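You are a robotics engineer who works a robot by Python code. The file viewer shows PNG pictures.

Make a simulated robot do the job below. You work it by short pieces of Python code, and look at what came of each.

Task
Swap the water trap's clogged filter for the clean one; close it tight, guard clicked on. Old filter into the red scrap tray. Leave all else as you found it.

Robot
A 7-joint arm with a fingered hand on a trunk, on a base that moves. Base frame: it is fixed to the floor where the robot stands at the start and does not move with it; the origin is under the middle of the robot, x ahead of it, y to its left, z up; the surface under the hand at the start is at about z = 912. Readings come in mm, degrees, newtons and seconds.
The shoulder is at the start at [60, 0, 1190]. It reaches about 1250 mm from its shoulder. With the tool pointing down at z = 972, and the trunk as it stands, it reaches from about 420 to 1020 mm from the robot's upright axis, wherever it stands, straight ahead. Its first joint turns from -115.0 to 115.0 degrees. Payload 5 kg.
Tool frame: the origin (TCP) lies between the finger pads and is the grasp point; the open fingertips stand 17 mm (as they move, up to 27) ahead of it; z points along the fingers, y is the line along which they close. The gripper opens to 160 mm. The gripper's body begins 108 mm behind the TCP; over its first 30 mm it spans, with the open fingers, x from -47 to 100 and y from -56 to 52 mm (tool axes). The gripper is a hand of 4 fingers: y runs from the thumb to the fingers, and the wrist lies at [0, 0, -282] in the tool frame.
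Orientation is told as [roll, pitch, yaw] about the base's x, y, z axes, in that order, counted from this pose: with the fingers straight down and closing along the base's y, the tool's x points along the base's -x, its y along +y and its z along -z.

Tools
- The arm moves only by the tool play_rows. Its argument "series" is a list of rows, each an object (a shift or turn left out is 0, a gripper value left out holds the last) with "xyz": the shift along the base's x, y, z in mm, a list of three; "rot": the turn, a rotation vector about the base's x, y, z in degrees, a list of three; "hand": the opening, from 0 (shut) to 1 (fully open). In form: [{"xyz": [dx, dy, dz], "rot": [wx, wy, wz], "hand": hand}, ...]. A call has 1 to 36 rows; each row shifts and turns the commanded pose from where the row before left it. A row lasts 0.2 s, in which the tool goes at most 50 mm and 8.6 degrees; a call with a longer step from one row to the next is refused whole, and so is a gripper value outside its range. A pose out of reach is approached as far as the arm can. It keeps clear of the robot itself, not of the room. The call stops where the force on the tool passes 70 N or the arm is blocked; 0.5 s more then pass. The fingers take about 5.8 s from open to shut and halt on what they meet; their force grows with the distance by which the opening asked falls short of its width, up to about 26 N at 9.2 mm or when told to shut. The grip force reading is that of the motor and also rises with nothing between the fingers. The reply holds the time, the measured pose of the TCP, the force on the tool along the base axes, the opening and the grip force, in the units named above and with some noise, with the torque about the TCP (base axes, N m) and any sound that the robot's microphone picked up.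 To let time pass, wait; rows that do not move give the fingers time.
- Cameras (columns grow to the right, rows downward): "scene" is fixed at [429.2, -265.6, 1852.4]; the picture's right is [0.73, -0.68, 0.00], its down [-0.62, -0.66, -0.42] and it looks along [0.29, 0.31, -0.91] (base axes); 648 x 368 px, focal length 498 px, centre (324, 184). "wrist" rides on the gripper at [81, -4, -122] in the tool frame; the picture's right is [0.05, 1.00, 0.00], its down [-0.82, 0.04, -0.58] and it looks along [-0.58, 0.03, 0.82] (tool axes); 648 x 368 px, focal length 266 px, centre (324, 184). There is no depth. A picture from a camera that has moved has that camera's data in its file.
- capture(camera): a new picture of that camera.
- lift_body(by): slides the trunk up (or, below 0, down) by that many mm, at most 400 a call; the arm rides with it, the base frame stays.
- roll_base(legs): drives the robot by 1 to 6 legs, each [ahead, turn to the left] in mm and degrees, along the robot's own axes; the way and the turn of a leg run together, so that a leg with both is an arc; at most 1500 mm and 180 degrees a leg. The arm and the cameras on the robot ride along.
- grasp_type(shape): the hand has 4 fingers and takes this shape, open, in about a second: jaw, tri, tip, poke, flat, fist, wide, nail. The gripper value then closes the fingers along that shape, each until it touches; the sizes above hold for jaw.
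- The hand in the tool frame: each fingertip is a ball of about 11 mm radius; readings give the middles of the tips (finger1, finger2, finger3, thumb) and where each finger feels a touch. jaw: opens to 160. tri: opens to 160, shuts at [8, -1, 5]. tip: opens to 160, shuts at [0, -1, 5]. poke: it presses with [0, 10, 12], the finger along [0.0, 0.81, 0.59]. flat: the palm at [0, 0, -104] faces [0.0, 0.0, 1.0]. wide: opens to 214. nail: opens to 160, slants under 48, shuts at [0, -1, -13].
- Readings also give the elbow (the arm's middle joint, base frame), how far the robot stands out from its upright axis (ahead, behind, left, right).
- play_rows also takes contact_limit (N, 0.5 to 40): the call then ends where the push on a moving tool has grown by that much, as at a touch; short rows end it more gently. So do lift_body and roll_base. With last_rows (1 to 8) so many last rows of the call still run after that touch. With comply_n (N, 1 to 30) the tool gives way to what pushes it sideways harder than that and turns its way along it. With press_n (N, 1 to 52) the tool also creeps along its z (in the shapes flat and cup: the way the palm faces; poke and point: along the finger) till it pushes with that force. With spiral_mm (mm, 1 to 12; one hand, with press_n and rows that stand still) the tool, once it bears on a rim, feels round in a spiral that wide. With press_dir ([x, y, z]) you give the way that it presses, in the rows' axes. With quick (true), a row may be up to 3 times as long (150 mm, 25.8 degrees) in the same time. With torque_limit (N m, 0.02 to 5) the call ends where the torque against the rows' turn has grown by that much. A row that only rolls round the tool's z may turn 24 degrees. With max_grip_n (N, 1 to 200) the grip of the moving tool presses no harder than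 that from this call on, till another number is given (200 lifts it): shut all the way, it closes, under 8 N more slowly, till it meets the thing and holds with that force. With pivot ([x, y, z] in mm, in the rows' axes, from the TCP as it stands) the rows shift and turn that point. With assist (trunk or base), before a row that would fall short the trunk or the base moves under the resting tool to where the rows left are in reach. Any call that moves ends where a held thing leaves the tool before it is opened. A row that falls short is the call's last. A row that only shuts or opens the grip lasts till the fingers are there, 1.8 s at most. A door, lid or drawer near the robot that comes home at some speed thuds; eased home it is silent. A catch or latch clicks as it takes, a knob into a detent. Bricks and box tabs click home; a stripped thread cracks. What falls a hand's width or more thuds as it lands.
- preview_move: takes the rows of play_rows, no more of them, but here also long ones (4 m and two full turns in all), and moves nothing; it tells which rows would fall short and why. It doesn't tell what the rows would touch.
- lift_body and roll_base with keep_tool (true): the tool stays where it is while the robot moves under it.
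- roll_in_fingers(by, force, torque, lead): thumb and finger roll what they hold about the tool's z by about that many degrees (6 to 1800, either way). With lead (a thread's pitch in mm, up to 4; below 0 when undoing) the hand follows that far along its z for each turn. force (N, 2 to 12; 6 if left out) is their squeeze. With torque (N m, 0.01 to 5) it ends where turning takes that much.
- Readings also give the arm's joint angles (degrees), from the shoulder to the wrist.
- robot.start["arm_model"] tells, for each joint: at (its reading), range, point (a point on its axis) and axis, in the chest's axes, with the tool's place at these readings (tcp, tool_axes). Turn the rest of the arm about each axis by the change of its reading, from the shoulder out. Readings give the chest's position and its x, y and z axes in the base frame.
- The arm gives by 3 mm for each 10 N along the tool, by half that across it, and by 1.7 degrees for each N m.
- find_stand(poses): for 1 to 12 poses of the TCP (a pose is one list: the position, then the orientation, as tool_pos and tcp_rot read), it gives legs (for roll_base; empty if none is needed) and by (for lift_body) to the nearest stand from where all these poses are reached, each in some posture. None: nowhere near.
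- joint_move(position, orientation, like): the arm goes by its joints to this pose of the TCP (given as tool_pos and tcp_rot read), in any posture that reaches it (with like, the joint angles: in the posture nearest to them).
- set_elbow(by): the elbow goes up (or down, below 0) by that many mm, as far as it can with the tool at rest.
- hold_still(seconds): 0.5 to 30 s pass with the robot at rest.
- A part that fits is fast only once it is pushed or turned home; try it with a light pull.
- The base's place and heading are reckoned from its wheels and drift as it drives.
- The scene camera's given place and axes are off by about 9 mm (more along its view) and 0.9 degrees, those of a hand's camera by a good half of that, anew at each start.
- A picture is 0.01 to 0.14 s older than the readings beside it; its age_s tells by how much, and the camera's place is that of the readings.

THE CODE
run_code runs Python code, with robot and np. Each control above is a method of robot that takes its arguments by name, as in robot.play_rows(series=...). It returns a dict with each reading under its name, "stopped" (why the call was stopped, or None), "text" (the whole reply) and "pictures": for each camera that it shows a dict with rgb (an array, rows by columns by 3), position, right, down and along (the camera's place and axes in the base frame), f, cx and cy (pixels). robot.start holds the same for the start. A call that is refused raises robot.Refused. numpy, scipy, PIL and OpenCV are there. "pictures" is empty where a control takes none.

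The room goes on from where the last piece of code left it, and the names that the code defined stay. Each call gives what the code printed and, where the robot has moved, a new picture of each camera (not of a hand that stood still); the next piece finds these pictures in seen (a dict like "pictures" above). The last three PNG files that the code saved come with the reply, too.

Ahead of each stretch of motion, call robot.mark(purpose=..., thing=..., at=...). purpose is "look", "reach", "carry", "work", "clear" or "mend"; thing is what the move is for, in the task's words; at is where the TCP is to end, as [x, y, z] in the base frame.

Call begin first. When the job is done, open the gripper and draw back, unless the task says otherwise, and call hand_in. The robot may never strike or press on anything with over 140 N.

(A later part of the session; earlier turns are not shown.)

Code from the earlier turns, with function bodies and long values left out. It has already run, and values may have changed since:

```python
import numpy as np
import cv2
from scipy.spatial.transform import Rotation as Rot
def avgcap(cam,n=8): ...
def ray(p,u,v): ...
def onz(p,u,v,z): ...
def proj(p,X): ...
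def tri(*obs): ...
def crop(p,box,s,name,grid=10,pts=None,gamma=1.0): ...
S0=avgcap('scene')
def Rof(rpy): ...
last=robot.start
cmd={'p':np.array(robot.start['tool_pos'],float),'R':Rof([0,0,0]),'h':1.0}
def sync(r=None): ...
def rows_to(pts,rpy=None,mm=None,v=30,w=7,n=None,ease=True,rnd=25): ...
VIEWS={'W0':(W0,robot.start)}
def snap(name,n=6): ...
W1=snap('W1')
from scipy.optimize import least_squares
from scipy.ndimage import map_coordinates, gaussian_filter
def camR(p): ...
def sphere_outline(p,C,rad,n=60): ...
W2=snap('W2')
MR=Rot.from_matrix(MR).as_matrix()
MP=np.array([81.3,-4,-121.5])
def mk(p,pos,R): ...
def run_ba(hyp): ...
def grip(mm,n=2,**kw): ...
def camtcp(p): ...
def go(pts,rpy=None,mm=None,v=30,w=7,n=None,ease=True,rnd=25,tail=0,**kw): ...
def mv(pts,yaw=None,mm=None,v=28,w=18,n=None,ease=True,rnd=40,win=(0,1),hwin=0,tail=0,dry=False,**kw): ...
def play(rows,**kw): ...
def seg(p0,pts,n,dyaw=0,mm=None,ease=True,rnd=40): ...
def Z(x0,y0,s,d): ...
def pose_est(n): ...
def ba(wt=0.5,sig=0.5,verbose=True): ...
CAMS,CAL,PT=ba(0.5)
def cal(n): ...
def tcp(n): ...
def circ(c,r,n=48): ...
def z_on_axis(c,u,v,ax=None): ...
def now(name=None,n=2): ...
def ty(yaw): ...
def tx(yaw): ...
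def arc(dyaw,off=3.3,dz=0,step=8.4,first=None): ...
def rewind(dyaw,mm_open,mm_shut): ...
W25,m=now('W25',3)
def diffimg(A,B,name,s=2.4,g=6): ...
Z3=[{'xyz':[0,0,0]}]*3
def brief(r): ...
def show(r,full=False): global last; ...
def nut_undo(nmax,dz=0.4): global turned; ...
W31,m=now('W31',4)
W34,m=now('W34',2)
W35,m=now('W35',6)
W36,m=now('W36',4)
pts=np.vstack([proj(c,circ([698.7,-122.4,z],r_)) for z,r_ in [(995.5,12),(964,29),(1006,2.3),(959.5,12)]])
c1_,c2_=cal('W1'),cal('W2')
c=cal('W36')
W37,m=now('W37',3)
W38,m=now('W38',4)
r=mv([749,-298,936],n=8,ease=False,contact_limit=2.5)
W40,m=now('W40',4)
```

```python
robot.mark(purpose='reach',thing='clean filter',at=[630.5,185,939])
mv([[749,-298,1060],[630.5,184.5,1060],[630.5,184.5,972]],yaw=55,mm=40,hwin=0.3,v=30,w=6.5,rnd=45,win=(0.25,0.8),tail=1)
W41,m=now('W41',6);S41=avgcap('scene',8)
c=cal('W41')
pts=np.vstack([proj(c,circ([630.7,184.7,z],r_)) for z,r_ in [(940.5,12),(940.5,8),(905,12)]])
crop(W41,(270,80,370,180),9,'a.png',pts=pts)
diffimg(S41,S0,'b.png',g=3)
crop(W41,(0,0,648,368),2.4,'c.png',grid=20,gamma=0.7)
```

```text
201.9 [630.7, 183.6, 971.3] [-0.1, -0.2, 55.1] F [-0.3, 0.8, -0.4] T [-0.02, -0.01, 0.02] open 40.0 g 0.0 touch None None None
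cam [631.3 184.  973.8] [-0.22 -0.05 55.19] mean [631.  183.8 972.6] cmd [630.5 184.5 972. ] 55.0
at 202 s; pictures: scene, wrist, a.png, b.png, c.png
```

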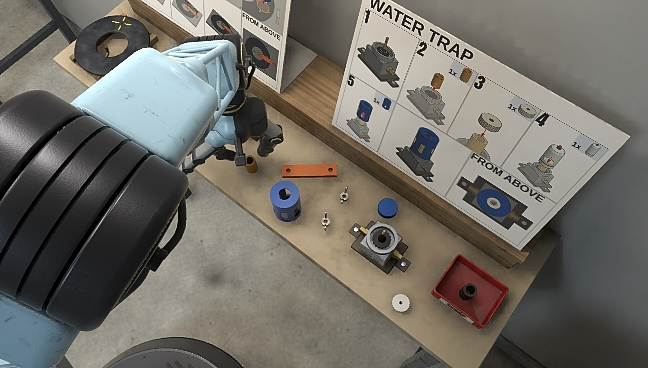

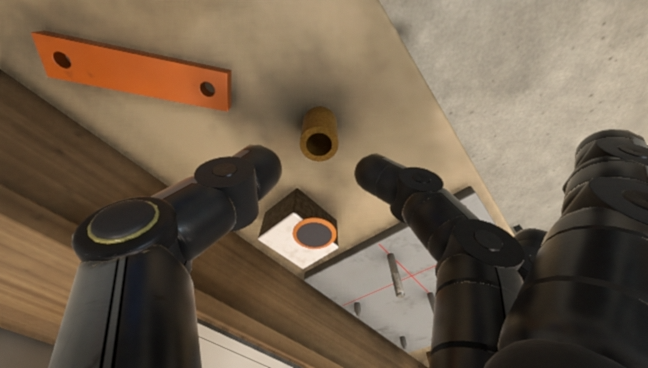

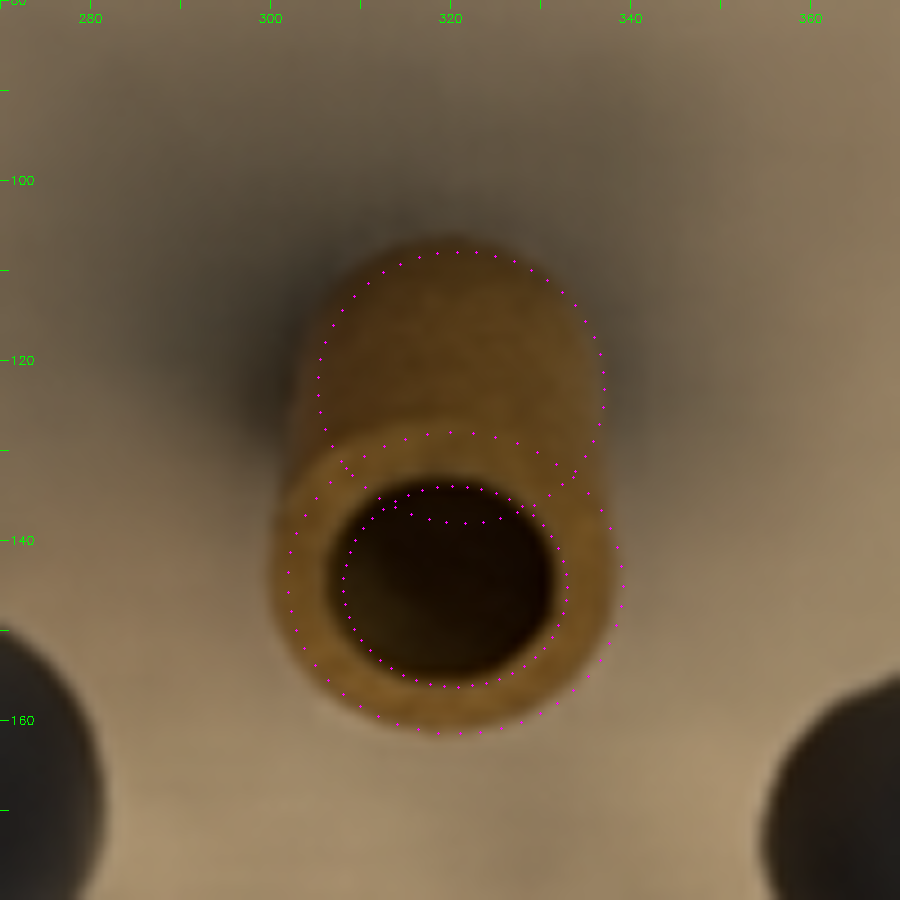

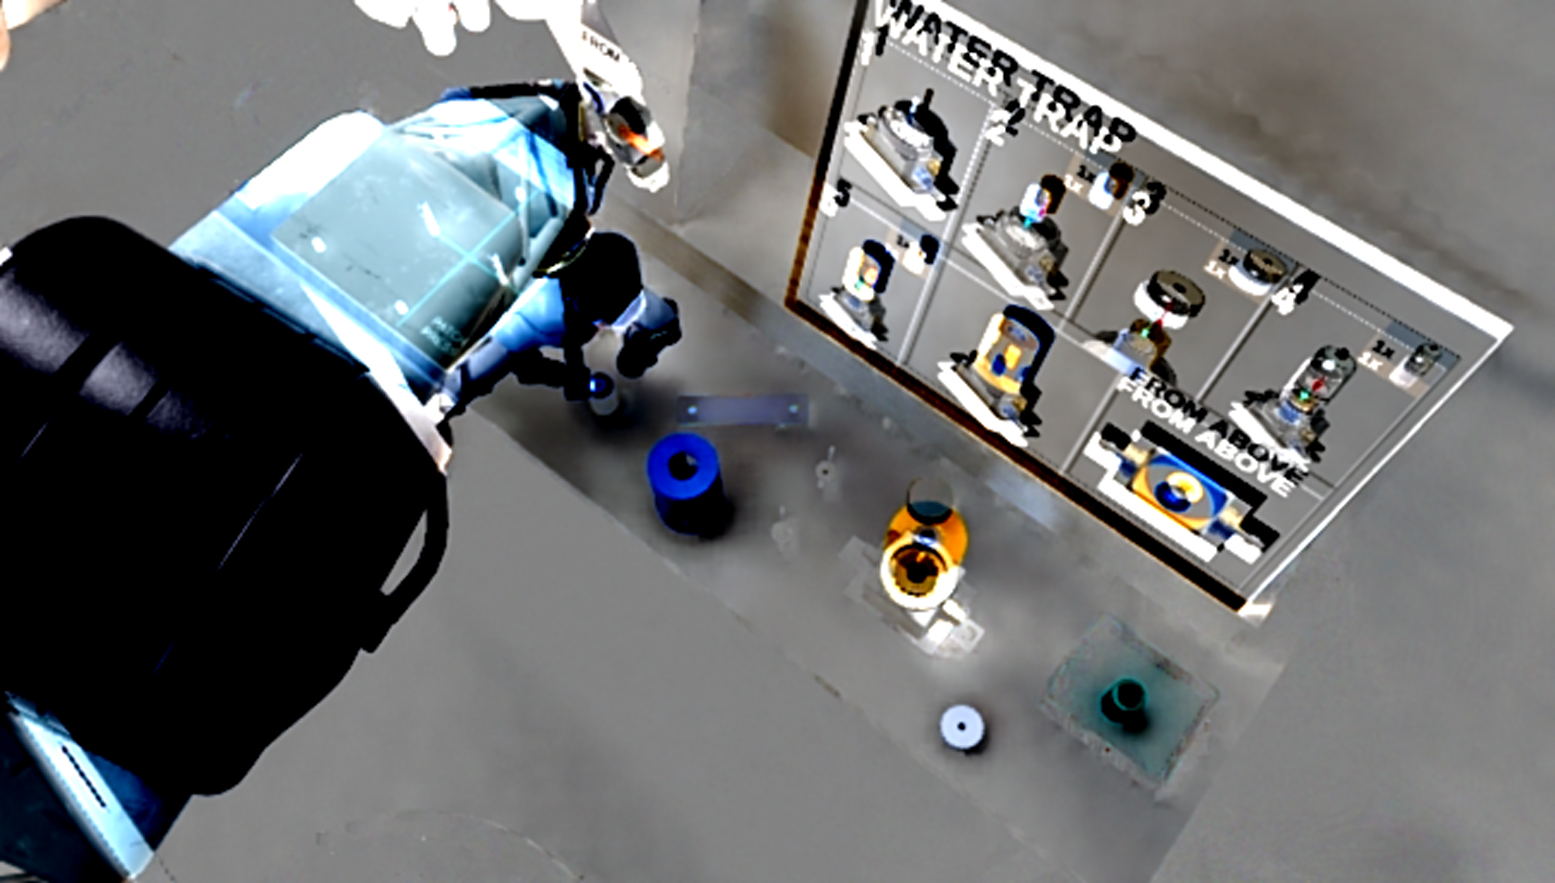

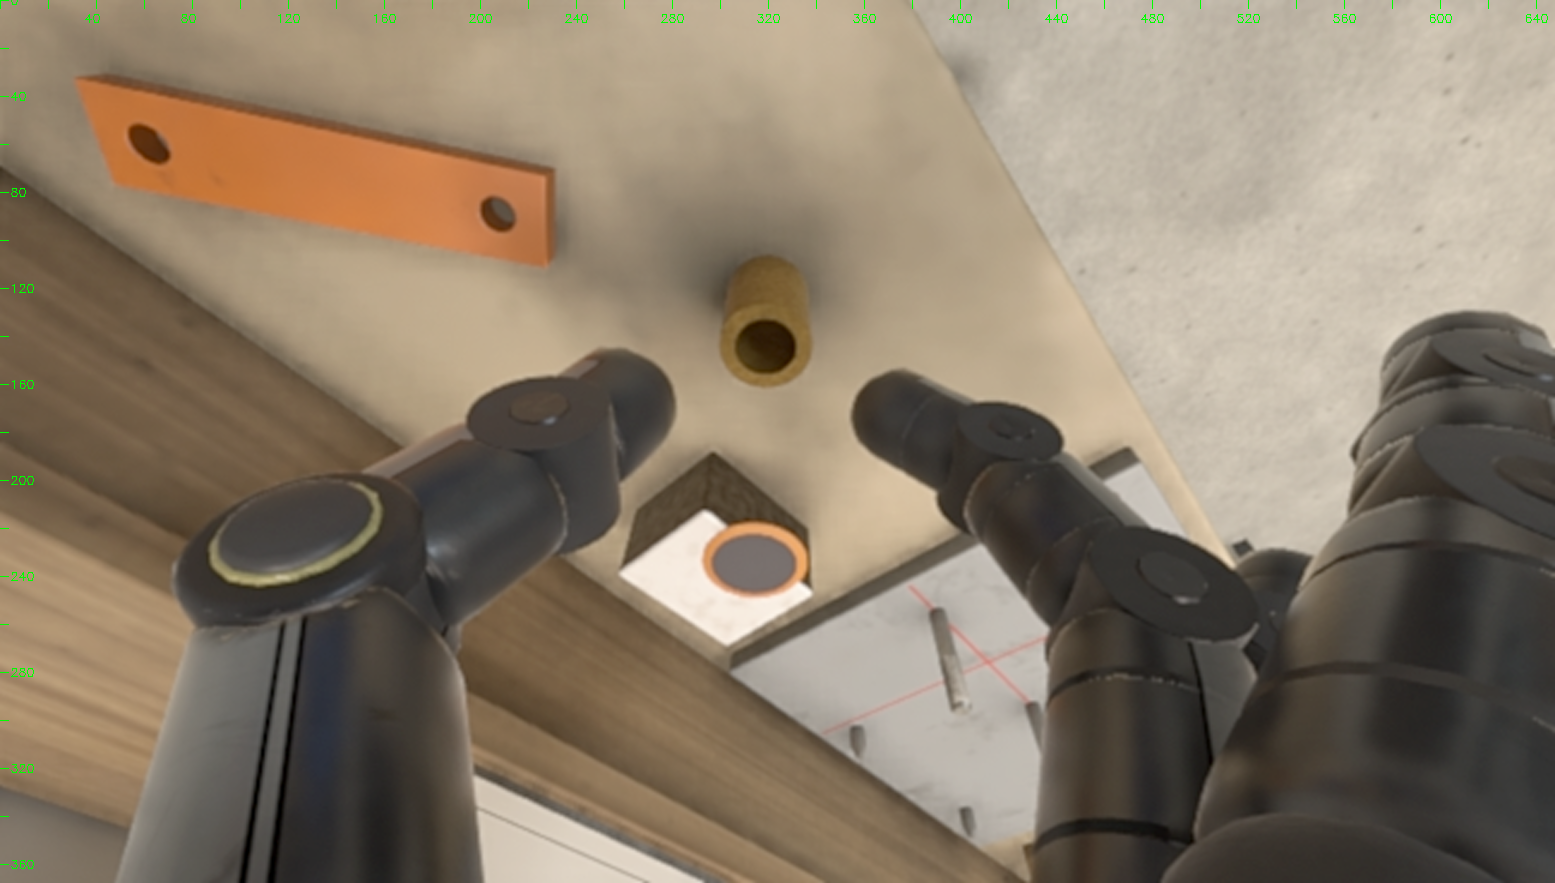

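```python
def dark_centre(p,u0,v0,rad=18,frac=0.5):
    g=gaussian_filter(p['rgb'].astype(float).sum(2),0.6)
    pts=[]
    for t in np.linspace(0,2*np.pi,48,endpoint=False):
        s=np.linspace(1,rad,int(rad*10));val=map_coordinates(g,[v0-0.5+s*np.sin(t),u0-0.5+s*np.cos(t)],order=3)
        i=np.argmax(np.gradient(val));pts.append((u0+s[i]*np.cos(t),v0+s[i]*np.sin(t)))
    e=cv2.fitEllipse(np.float32(pts));return np.round(e[0],2),np.round(e[1],1)
mv([630.5,184.3,938],v=8,tail=1)
W42,m=now('W42',4)
ref=dark_centre(W37,317.8,175.3,17);cur=dark_centre(W42,317.8,175.3,17);print(ref,cur)
du,dv=cur[0]-ref[0]
corr=ty(cmd['yaw'])*du*0.54-tx(cmd['yaw'])*dv*0.64;print(corr)
assert np.linalg.norm(corr)<3
play([{'xyz':[float(a) for a in corr]},{'hand':12/160}]+Z3,max_grip_n=10)
W43,m=now('W43',4);print(dark_centre(W43,317.8,175.3,17))
crop(W42,(250,80,390,220),6,'a.png',gamma=0.6);crop(W43,(250,80,390,220),6,'b.png',gamma=0.6)
```

```text
203.3 [629.6, 185.9, 936.2] [-0.1, -0.2, 55.1] F [-0.1, -0.5, -0.4] T [-0.03, -0.01, 0.01] open 40.0 g 0.1 touch None None None
cam [629.6 184.9 938. ] [-0.15 -0.12 55.03] mean [629.6 185.4 937.1] cmd [630.5 184.3 938. ] 55.0
(array([317.95, 175.39]), array([26.7, 30.8])) (array([316.73, 175.1 ]), array([25.5, 30.7]))
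[ 0.43320158 -0.52990678  0.        ]
205.1 [629.9, 184.6, 937.5] [-0.1, -0.2, 55.1] F [-0.04, -0.25, -0.04] T [0.0, 0.02, 0.0] open 23.4 g 9.9 touch [None, [-0.7, 12.7, 5.5], None, [0.9, -13.4, 3.7]] None None
cam [630.9 184.6 938.3] [-0.19 -0.18 55.11] mean [630.4 184.6 937.9] cmd [630.9 183.8 938. ] 55.0
(array([318.  , 174.99]), array([25.3, 30.5]))
at 205 s; pictures: scene, wrist, a.png, b.png
```

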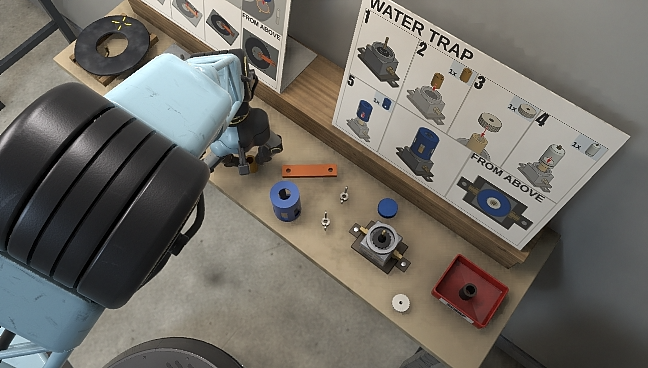

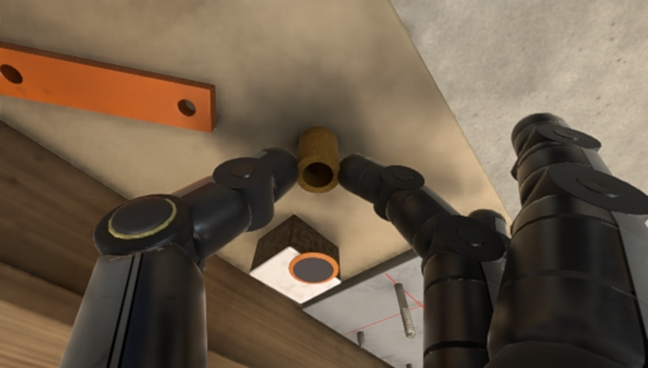

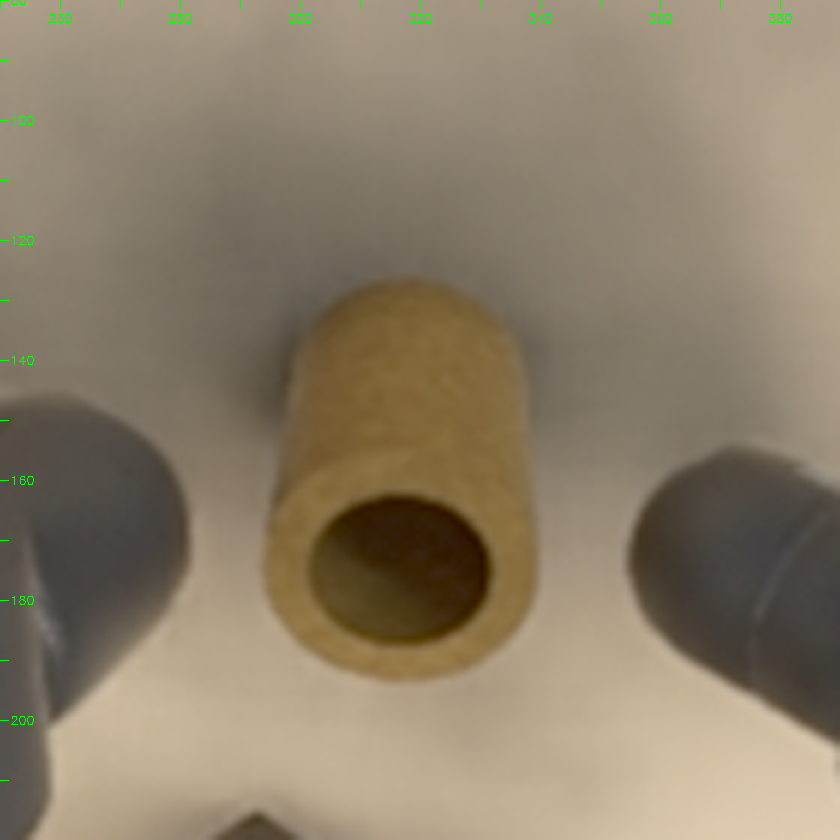

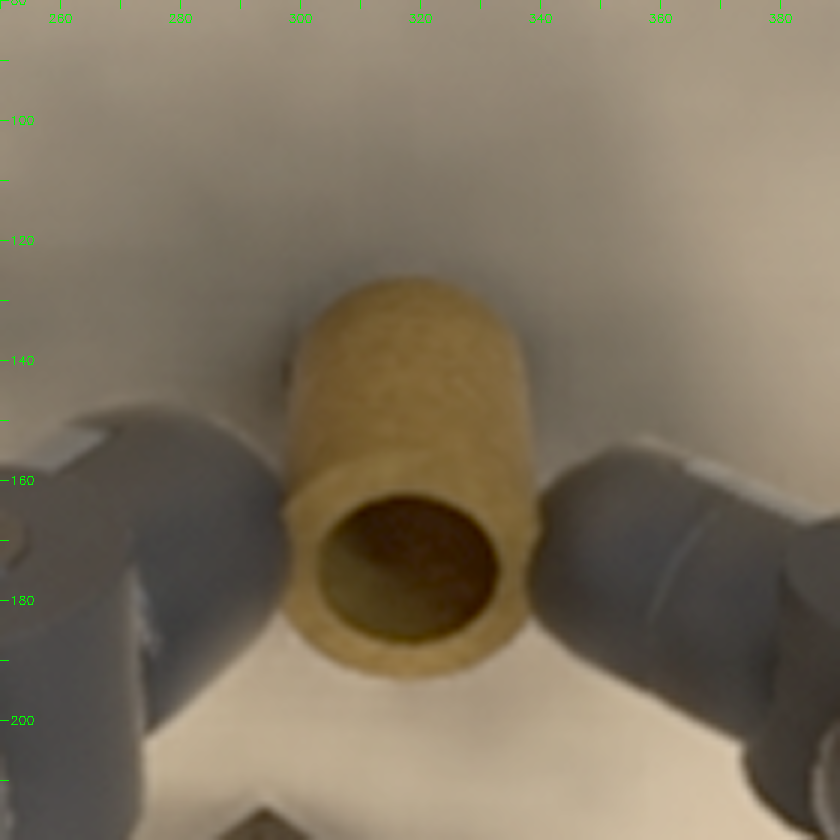

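```python
robot.mark(purpose='carry',thing='clean filter',at=[698.6,-121.7,993])
mv([[630.9,183.8,1058],[699.0,-122.0,1058],[699.0,-122.0,1046]],yaw=20,v=26,w=6.5,rnd=45,win=(0.25,0.9),tail=1)
W44,m=now('W44',4)
c=cal('W44')
pts=np.vstack([proj(c,circ([698.7,-122.4,z],r_)) for z,r_ in [(964,29),(964,22.7)]])
crop(W44,(250,60,390,220),6,'a.png',gamma=0.6,pts=pts)
print(dark_centre(W44,317.8,175.3,17))
```

```text
209.0 [698.5, -123.5, 1046.0] [-0.1, -0.2, 20.0] F [-1.1, 0.0, -0.4] T [-0.01, -0.04, 0.0] open 23.3 g 10.4 touch [None, [-1.7, 12.3, 4.4], None, [0.8, -12.6, 3.3]] None None
cam [ 697.3 -122.3 1046.2] [-0.08 -0.06 20.05] mean [ 697.9 -122.9 1046.1] cmd [ 699. -122. 1046.] 20.0
(array([318.09, 174.9 ]), array([25.4, 30.7]))
at 209 s; pictures: scene, wrist, a.png
```

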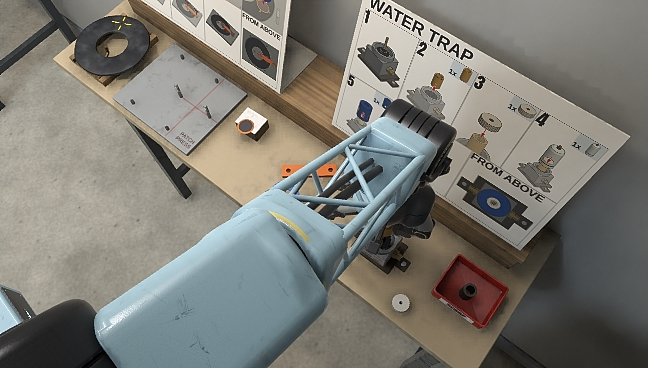

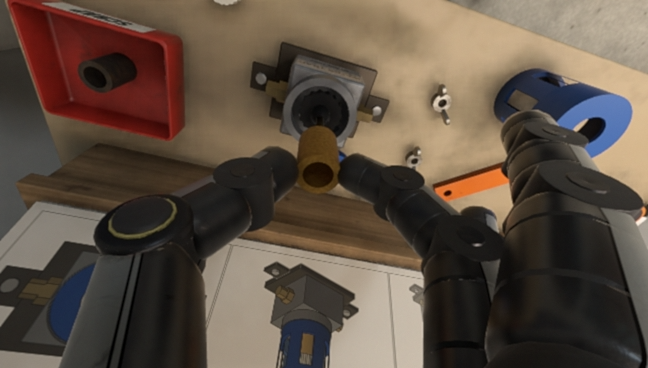

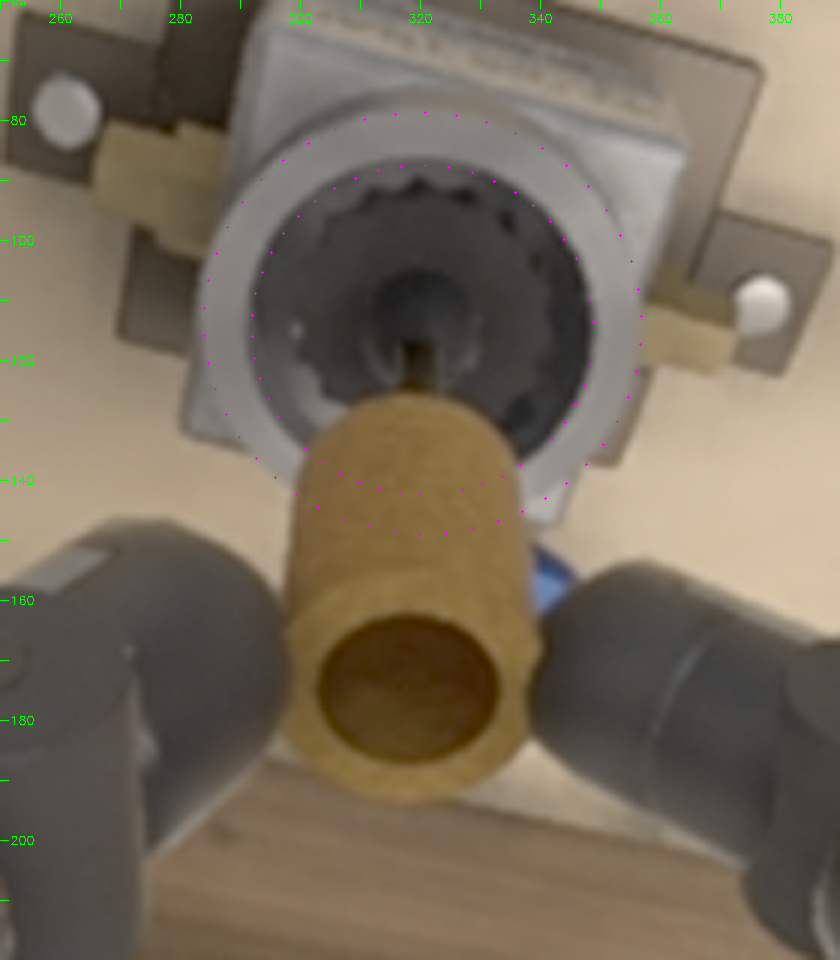

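```python
mv([699.5,-121.2,1012],v=9)
W45,m=now('W45',3)
err=np.array([698.3,-121.6])-m[:2];print(err)
r=mv([cmd['p'][0]+0.6*err[0],cmd['p'][1]+0.6*err[1],989],n=10,ease=False,contact_limit=3)
W46,m=now('W46',4)
crop(W46,(250,80,390,220),6,'a.png',gamma=0.6)
print(dark_centre(W46,317.8,175.3,17))
```

```text
210.3 [698.9, -121.8, 1012.9] [-0.1, -0.1, 20.1] F [0.2, -0.4, -0.7] T [0.01, 0.02, -0.02] open 23.3 g 9.9 touch [None, [-1.5, 11.6, 4.6], None, [1.1, -13.5, 4.4]] None None
cam [ 698.1 -120.7 1013.3] [-0.1  -0.09 20.04] mean [ 698.5 -121.2 1013.1] cmd [ 699.5 -121.2 1012. ] 20.0
[-0.2  -0.35]
212.9 [699.2, -122.2, 993.6] [-0.1, -0.2, 20.1] F [-0.5, -0.1, -0.2] T [0.0, 0.01, 0.02] open 23.3 g 10.0 touch [None, [-0.4, 11.8, 5.2], None, [0.6, -13.4, 3.4]] None stopped in row 10: the force on the tool changed by as much as was asked; the commanded pose now lies on the row's line, as far along as the tool got
cam [ 698.6 -121.8  993.8] [-0.15 -0.04 20.01] mean [ 698.9 -122.   993.7] cmd [ 699.4 -121.4  993.6] 20.0
(array([318.  , 174.96]), array([25.2, 30.3]))
at 213 s; pictures: scene, wrist, a.png
```

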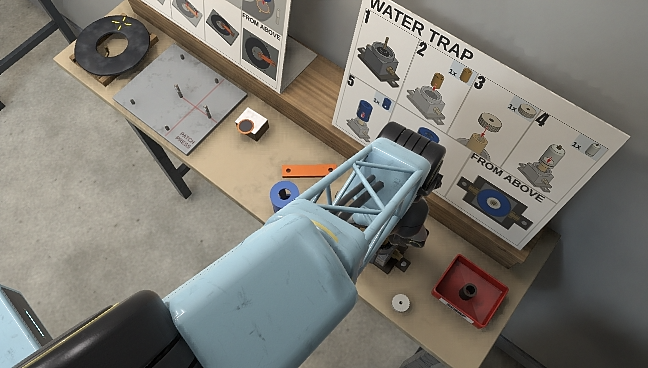

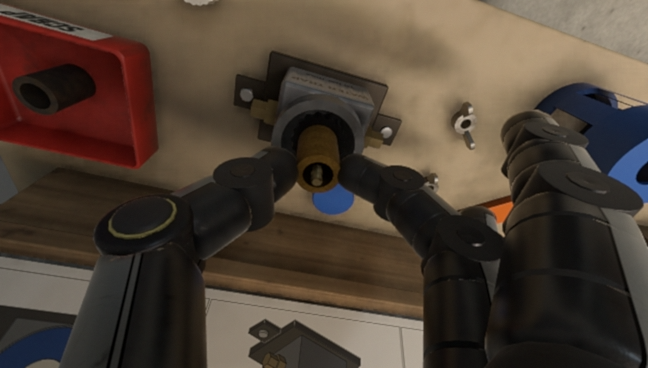

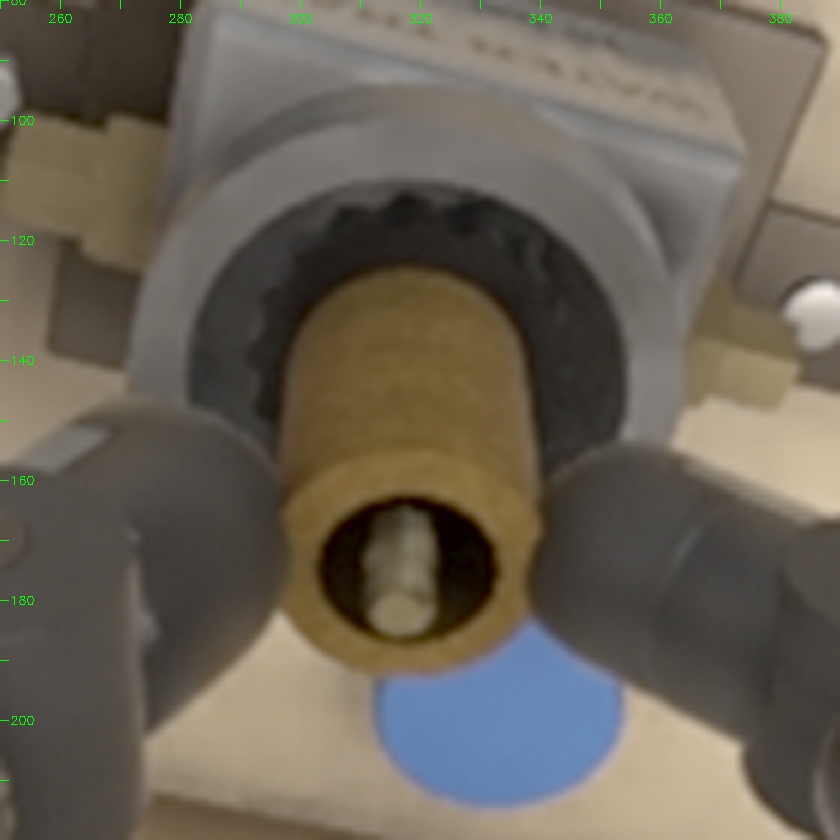

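```python
robot.mark(purpose='clear',thing='clean filter',at=[699,-122,1030])
play([{'hand':43/160}])
W47,m=now('W47',4)
crop(W47,(250,80,390,220),6,'a.png',gamma=0.6)
robot.mark(purpose='reach',thing='filter nut',at=[646,-226,920])
mv([[699.4,-121.4,1042],[647.2,-225.8,1042],[647.2,-225.8,927]],yaw=30,v=20,w=6.5,rnd=35,win=(0.2,0.7),tail=1)
W48,m=now('W48',4)
hc=dark_centre(W48,318,163.5,9);print(hc, dark_centre(W35,318,171,9),dark_centre(W34,318,172,9),dark_centre(W31,318,172,9),dark_centre(W25,317,171,9))
crop(W48,(240,100,400,220),6,'b.png',gamma=0.8,pts=[hc[0]])
print(onz(cal('W48'),*hc[0],917),onz(cal('W35'),*dark_centre(W35,318,171,9)[0],917))
```

```text
214.6 [699.2, -122.3, 993.6] [-0.1, -0.2, 20.1] F [-0.08, -0.03, 0.14] T [-0.03, 0.01, 0.02] open 42.3 g 0.1 touch None None None
cam [ 698.6 -121.8  993.9] [-0.16 -0.05 20.  ] mean [ 698.9 -122.   993.8] cmd [ 699.4 -121.4  993.6] 20.0
217.9 [647.4, -225.2, 925.7] [0.1, -0.1, 30.2] F [-0.3, -0.3, 1.2] T [0.0, 0.0, 0.01] open 42.3 g 0.2 touch None None None
cam [ 647.5 -225.3  927.2] [ 0.12  0.01 30.21] mean [ 647.4 -225.2  926.4] cmd [ 647.2 -225.8  927. ] 30.0
(array([318.63, 164.18]), array([ 9.1, 10.5])) (array([317.91, 171.16]), array([ 9.3, 11.2])) (array([317.74, 172.33]), array([ 9.3, 11.1])) (array([317.9 , 172.05]), array([ 8.7, 10.8])) (array([316.81, 171.47]), array([ 9.6, 11.6]))
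[ 648.23531986 -224.78007496  917.        ] [ 647.38284216 -225.2172007   917.        ]
at 218 s; pictures: scene, wrist, a.png, b.png
```

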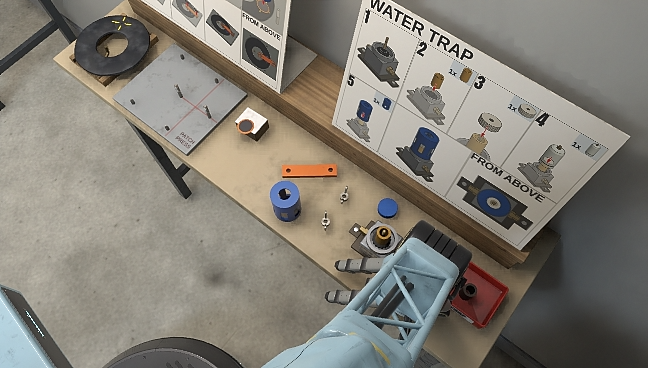

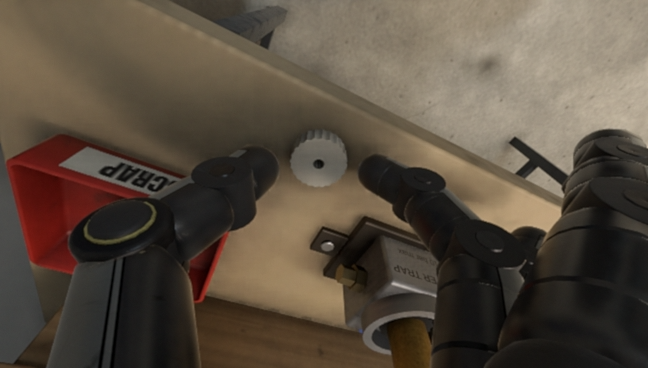

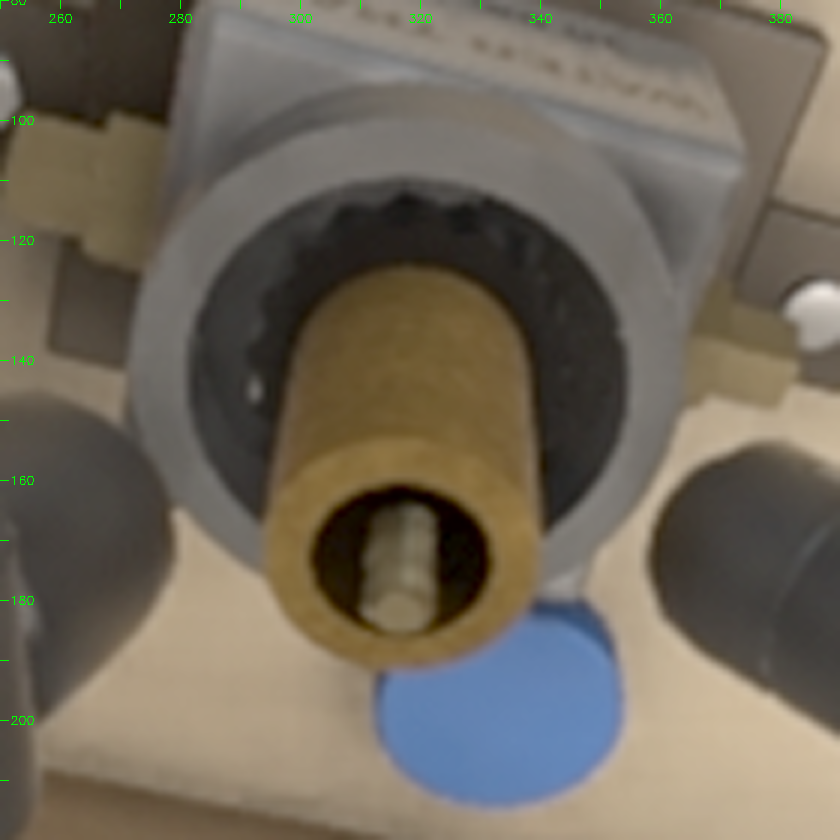

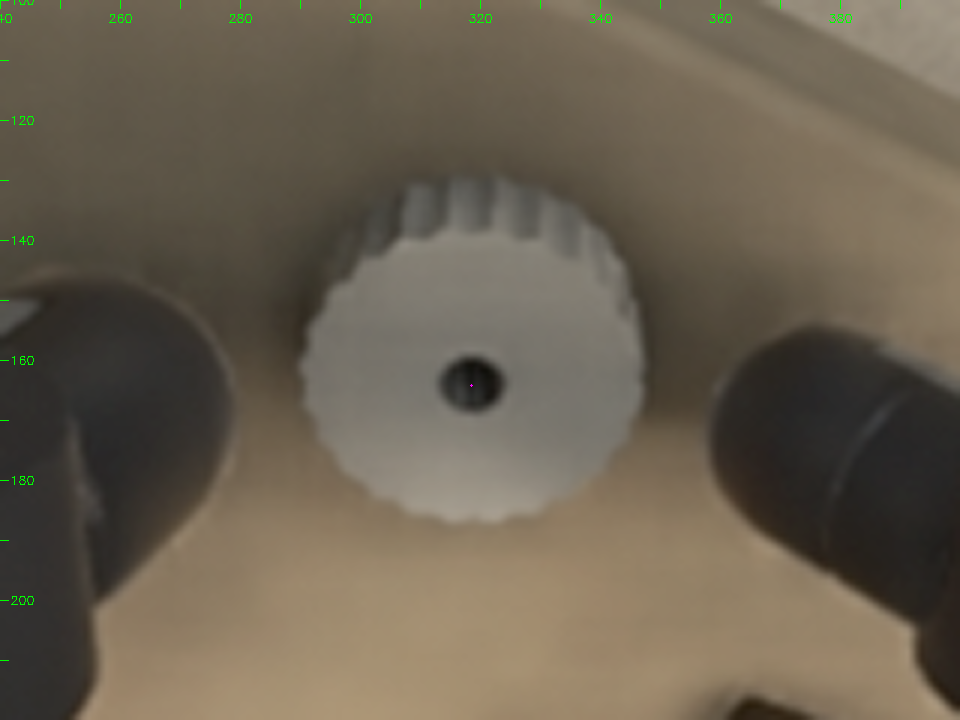

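```python
mv([647.7,-225.3,919.5],n=4)
play([{'hand':20/160}]+Z3,max_grip_n=10)
W49,m=now('W49',3);print(dark_centre(W49,318,171,9))
robot.mark(purpose='carry',thing='filter nut',at=[698.4,-122.5,1014])
mv(cmd['p']+[0,0,24],n=4)
W50,m=now('W50',4);print(dark_centre(W50,318,171,9),last['fingertips'])
crop(W49,(240,100,400,220),6,'a.png',gamma=0.8);crop(W50,(240,100,400,220),6,'b.png',gamma=0.8)
```

```text
218.9 [648.1, -224.7, 919.4] [0.2, -0.1, 30.2] F [0.9, -0.2, -0.3] T [0.01, -0.03, 0.02] open 42.3 g 0.1 touch None None None
220.8 [648.1, -224.7, 919.6] [0.1, -0.1, 30.2] F [-0.17, -0.08, 0.06] T [-0.01, 0.01, 0.0] open 26.3 g 9.9 touch [None, [0.5, 15.3, 6.5], None, [-1.3, -15.9, 5.9]] None None
cam [ 648.9 -225.6  919.9] [ 0.06  0.01 30.18] mean [ 648.5 -225.2  919.8] cmd [ 647.7 -225.3  919.5] 30.0
(array([318.29, 169.32]), array([ 9.4, 11.2]))
222.1 [645.9, -224.7, 943.9] [0.1, -0.1, 30.2] F [0.3, -0.4, -0.8] T [0.0, -0.04, 0.01] open 26.3 g 10.3 touch [None, [1.3, 14.8, 5.7], None, [-0.5, -15.7, 7.3]] None None
cam [ 647.4 -225.2  943.7] [ 0.04  0.11 30.21] mean [ 646.6 -225.   943.8] cmd [ 647.7 -225.3  943.5] 30.0
(array([318.29, 169.29]), array([ 9.4, 11.2])) [[30.1, 93.8, 3.7], [0.3, 23.0, 6.5], [-30.2, 102.4, 2.2], [-0.3, -25.8, 3.9]]
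at 222 s; pictures: scene, wrist, a.png, b.png
```

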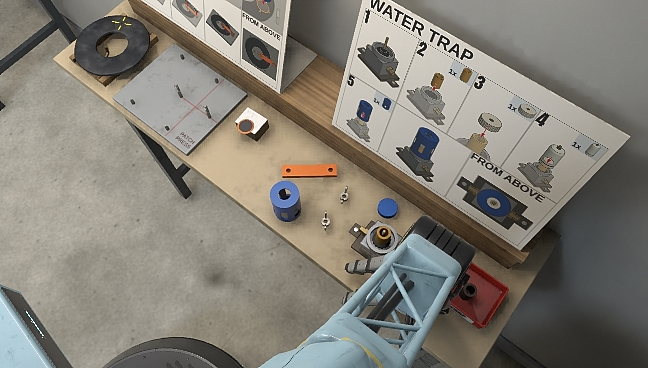

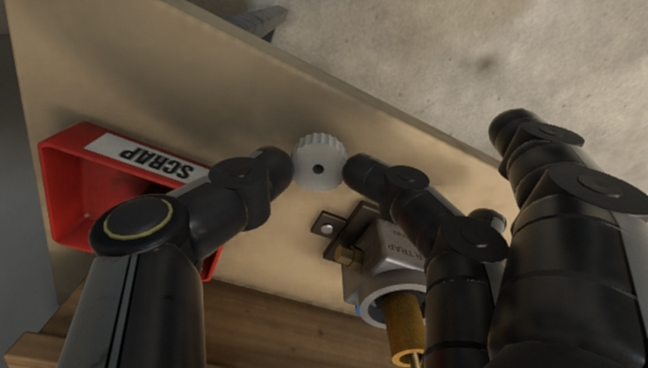

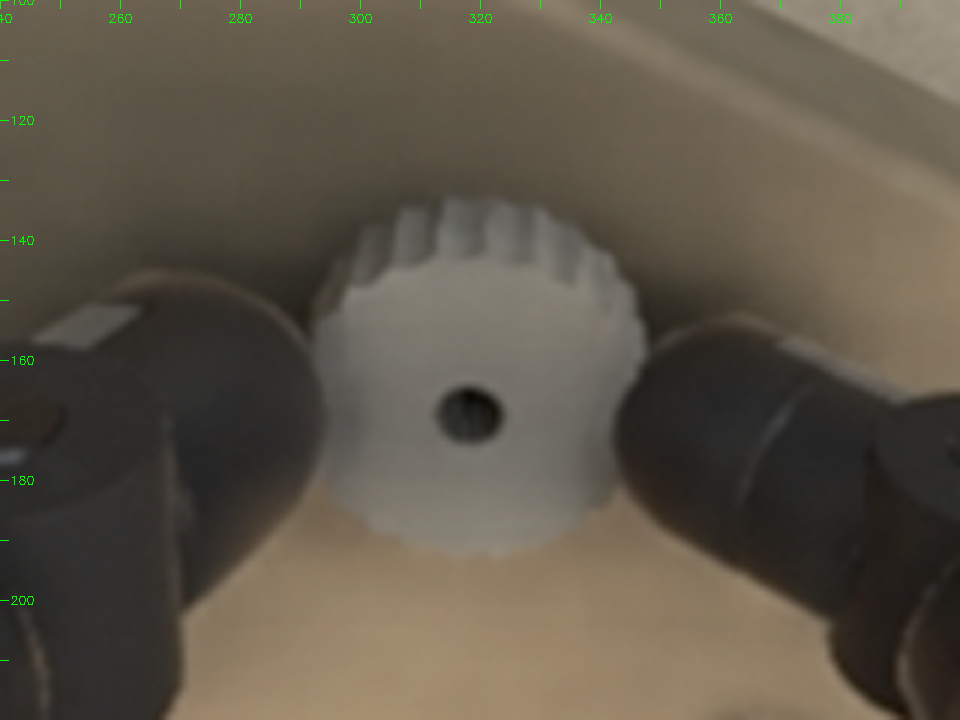

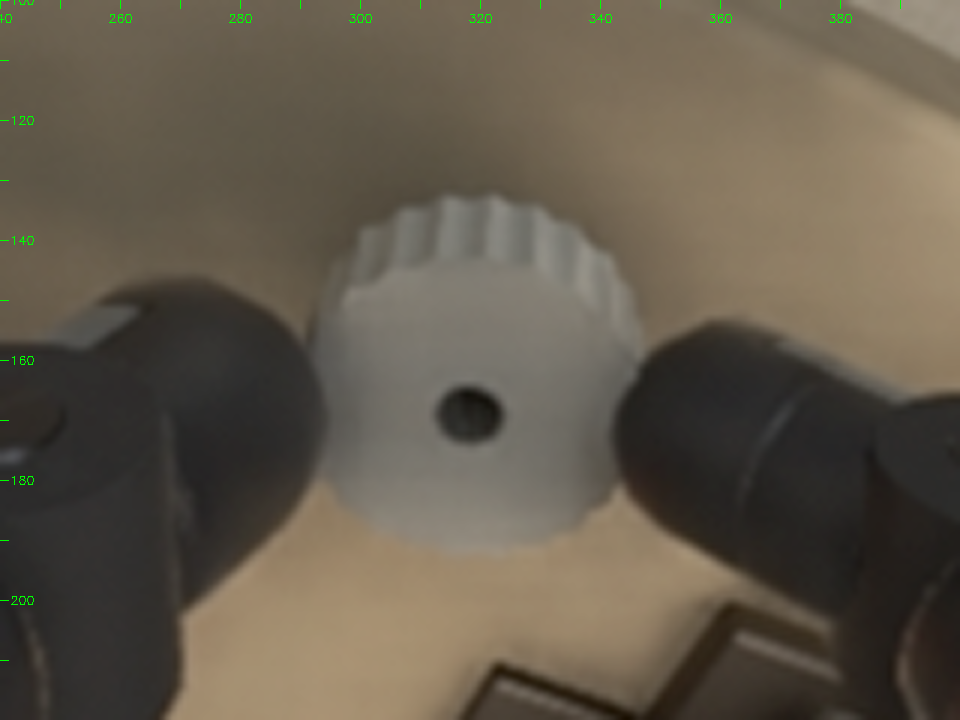

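```python
TC=mk(W50,MP+CAL[6:9],MR@Rot.from_rotvec(CAL[9:12],degrees=True).as_matrix())  # wrist camera in the tool frame
def edge_pts(p,c,centre,r,angs,half=3.0,sign=0):
    g=gaussian_filter(p['rgb'].astype(float).mean(2),0.6);out=[]
    for t in angs:
        d=np.array([np.cos(t),np.sin(t),0]);s=np.linspace(-half,half,61)
        uv=proj(c,np.array(centre)+np.outer(r+s,d));val=map_coordinates(g,[uv[:,1]-0.5,uv[:,0]-0.5],order=3)
        gr=np.gradient(val); i=np.argmax(gr*sign if sign else abs(gr)); out.append(np.array(centre)+(r+s[i])*d)
    return np.array(out)
def collar(n,R=None):
    c=cal(n);yaw=VIEWS[n][1]['tcp_rot'][2];angs=np.radians(yaw+180+np.linspace(-95,95,39))
    P=edge_pts(VIEWS[n][0],c,[698.7,-122.4,964],22.7,angs,2.2,+1)
    s=least_squares(lambda x:np.linalg.norm(P[:,:2]-x[:2],axis=1)-(x[2] if R is None else R),[698.7,-122.4,22.7],loss='cauchy',f_scale=0.15)
    return s.x
def true_xy(n):
    x=collar(n,22.9); return tcp(n)[:2]-(x[:2]-[698.7,-122.4])
for n in ['W23','W24','W25','W27','W29','W30','W31','W32','W36','W37','W47']: print(n,collar(n).round(2),tcp(n).round(1),true_xy(n).round(2))
print('nut in tool',onz(TC,318.29,169.29,2.7),'at release',onz(TC,317.9,172.05,1.5))
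mv([[647.7,-225.3,1040],[698.8,-122.0,1040],[698.8,-122.0,1025]],yaw=95,v=18,w=6.5,rnd=30,win=(0.15,0.95),tail=1)
W51,m=now('W51',5);h=dark_centre(W51,318,169.3,9);print(h,collar('W51'),true_xy('W51'))
nt=onz(TC,*h[0],2.7); nutxy=true_xy('W51')+(tx(95)*nt[0]+ty(95)*nt[1])[:2]; print('nut',nutxy)
crop(W51,(250,70,390,210),7,'a.png',gamma=0.7)
```

```text
W23 [ 698.84 -122.65   23.16] [ 698.4 -122.6 1047.9] [ 698.62 -122.28]
W24 [ 699.79 -122.52   23.38] [ 699.  -121.6 1010.4] [ 698.4  -121.19]
W25 [ 698.8  -122.63   23.26] [ 698.6 -121.8 1007.4] [ 698.92 -121.32]
W27 [ 699.66 -121.01   23.58] [ 700.  -122.7 1009.6] [ 699.71 -123.5 ]
W29 [ 698.64 -121.9    23.37] [ 698.6 -123.4 1010.4] [ 698.93 -123.42]
W30 [ 698.26 -120.9    23.44] [ 698.2 -122.2 1012. ] [ 698.91 -123.12]
W31 [ 697.91 -122.41   23.39] [ 697.6 -123.2 1013.6] [ 698.77 -122.68]
W32 [ 698.14 -121.14   23.53] [ 697.9 -121.8 1029.4] [ 698.86 -122.49]
W36 [ 699.53 -122.38   23.41] [ 697.3 -122.6  993.6] [ 697.08 -122.3 ]
W37 [ 699.47 -122.22   23.39] [ 698.2 -121.7  993.4] [ 698.03 -121.69]
W47 [ 698.8  -123.06   23.37] [ 698.9 -122.   993.8] [ 699.3  -121.13]
nut in tool [-0.12264322 -0.12906725  2.7       ] at release [-1.17506561 -0.27114364  1.5       ]
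225.2 [698.6, -121.3, 1024.9] [0.0, -0.3, 95.0] F [0.3, -0.7, 0.7] T [0.0, 0.0, 0.0] open 26.3 g 10.4 touch [None, [2.0, 15.1, 5.9], None, [-1.7, -16.2, 7.1]] None None
cam [ 699.7 -120.2 1024.9] [-0.16 -0.27 94.86] mean [ 699.2 -120.8 1024.9] cmd [ 698.8 -122.  1025. ] 95.0
(array([318.25, 169.2 ]), array([ 9.2, 10.9])) [ 698.17923663 -122.05719472   22.68730429] [ 699.5096686  -121.27089229]
nut [ 699.65753714 -121.19252345]
at 225 s; pictures: scene, wrist, a.png
```

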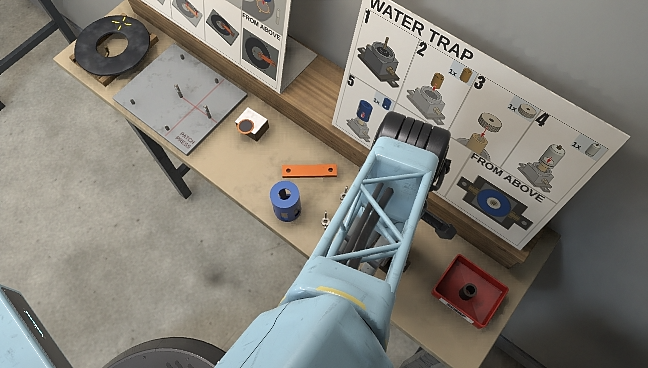

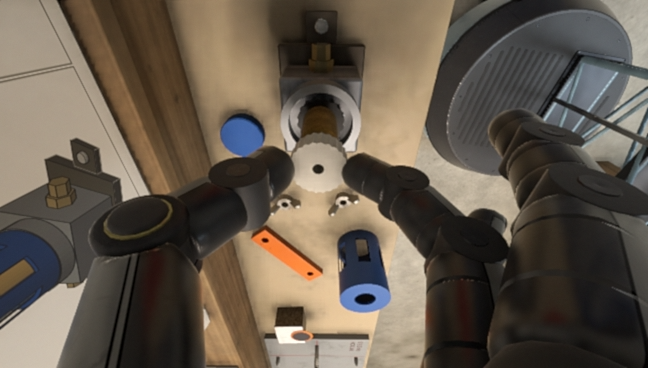

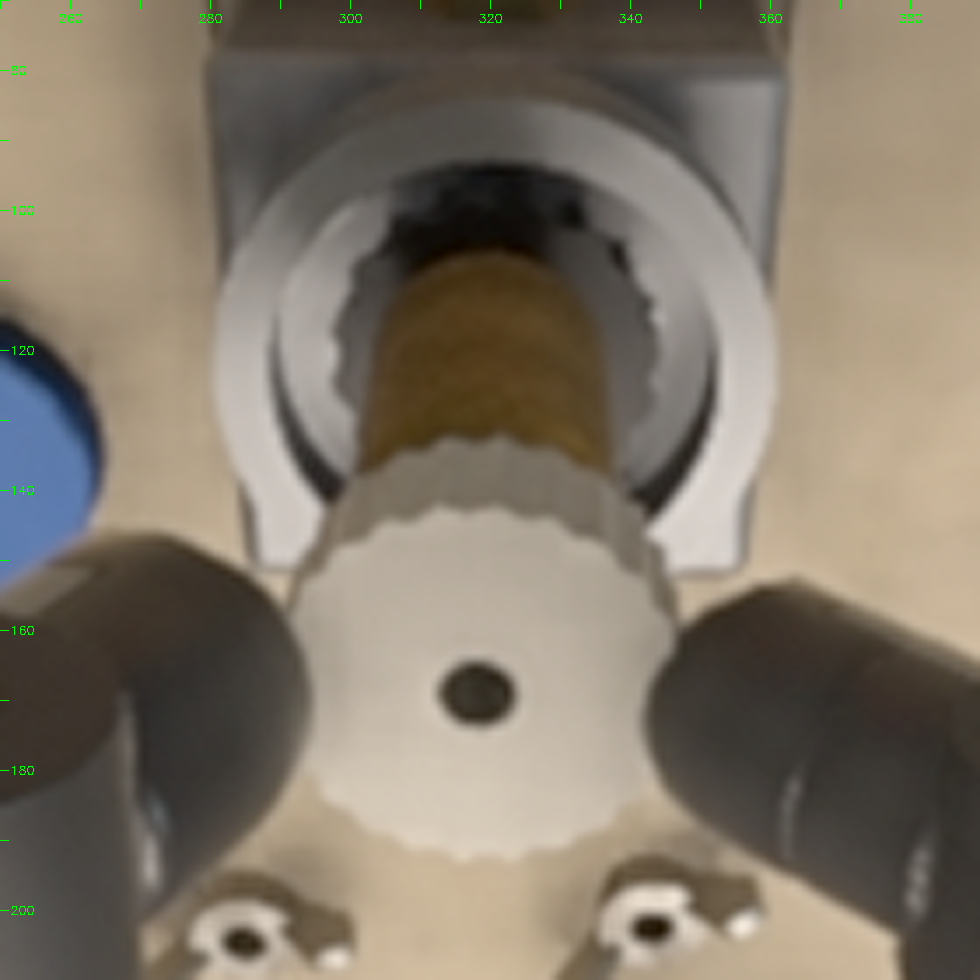

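```python
play([{'xyz':[-0.7,-0.35,-1.5]},{'xyz':[0,0,-1.0]}])
r=mv([cmd['p'][0],cmd['p'][1],1010],n=13,ease=False,contact_limit=2.5)
W52,m=now('W52',5);h=dark_centre(W52,318,169.3,9);print(h,true_xy('W52'))
crop(W52,(250,80,390,220),7,'a.png',gamma=0.7)
```

```text
225.8 [698.5, -122.9, 1020.5] [-0.1, -0.4, 94.8] F [0.4, -0.8, -1.3] T [0.0, 0.0, 0.02] open 26.3 g 10.2 touch [None, [1.7, 15.6, 5.9], None, [-1.3, -16.4, 7.4]] None None
228.6 [699.1, -122.5, 1013.1] [-0.2, -0.4, 94.8] F [0.2, 0.0, 1.3] T [0.0, -0.02, 0.01] open 25.6 g 10.4 touch [None, [1.5, 15.8, 6.2], None, [-0.5, -16.1, 6.8]] None stopped in row 11: the force on the tool changed by as much as was asked; the commanded pose now lies on the row's line, as far along as the tool got
cam [ 699.5 -122.5 1013.9] [-0.25 -0.32 94.81] mean [ 699.3 -122.5 1013.5] cmd [ 698.1 -122.4 1013.1] 95.0
(array([318.75, 169.  ]), array([ 9.2, 10.8])) [ 699.2024281  -122.17862597]
at 229 s; pictures: scene, wrist, a.png
```

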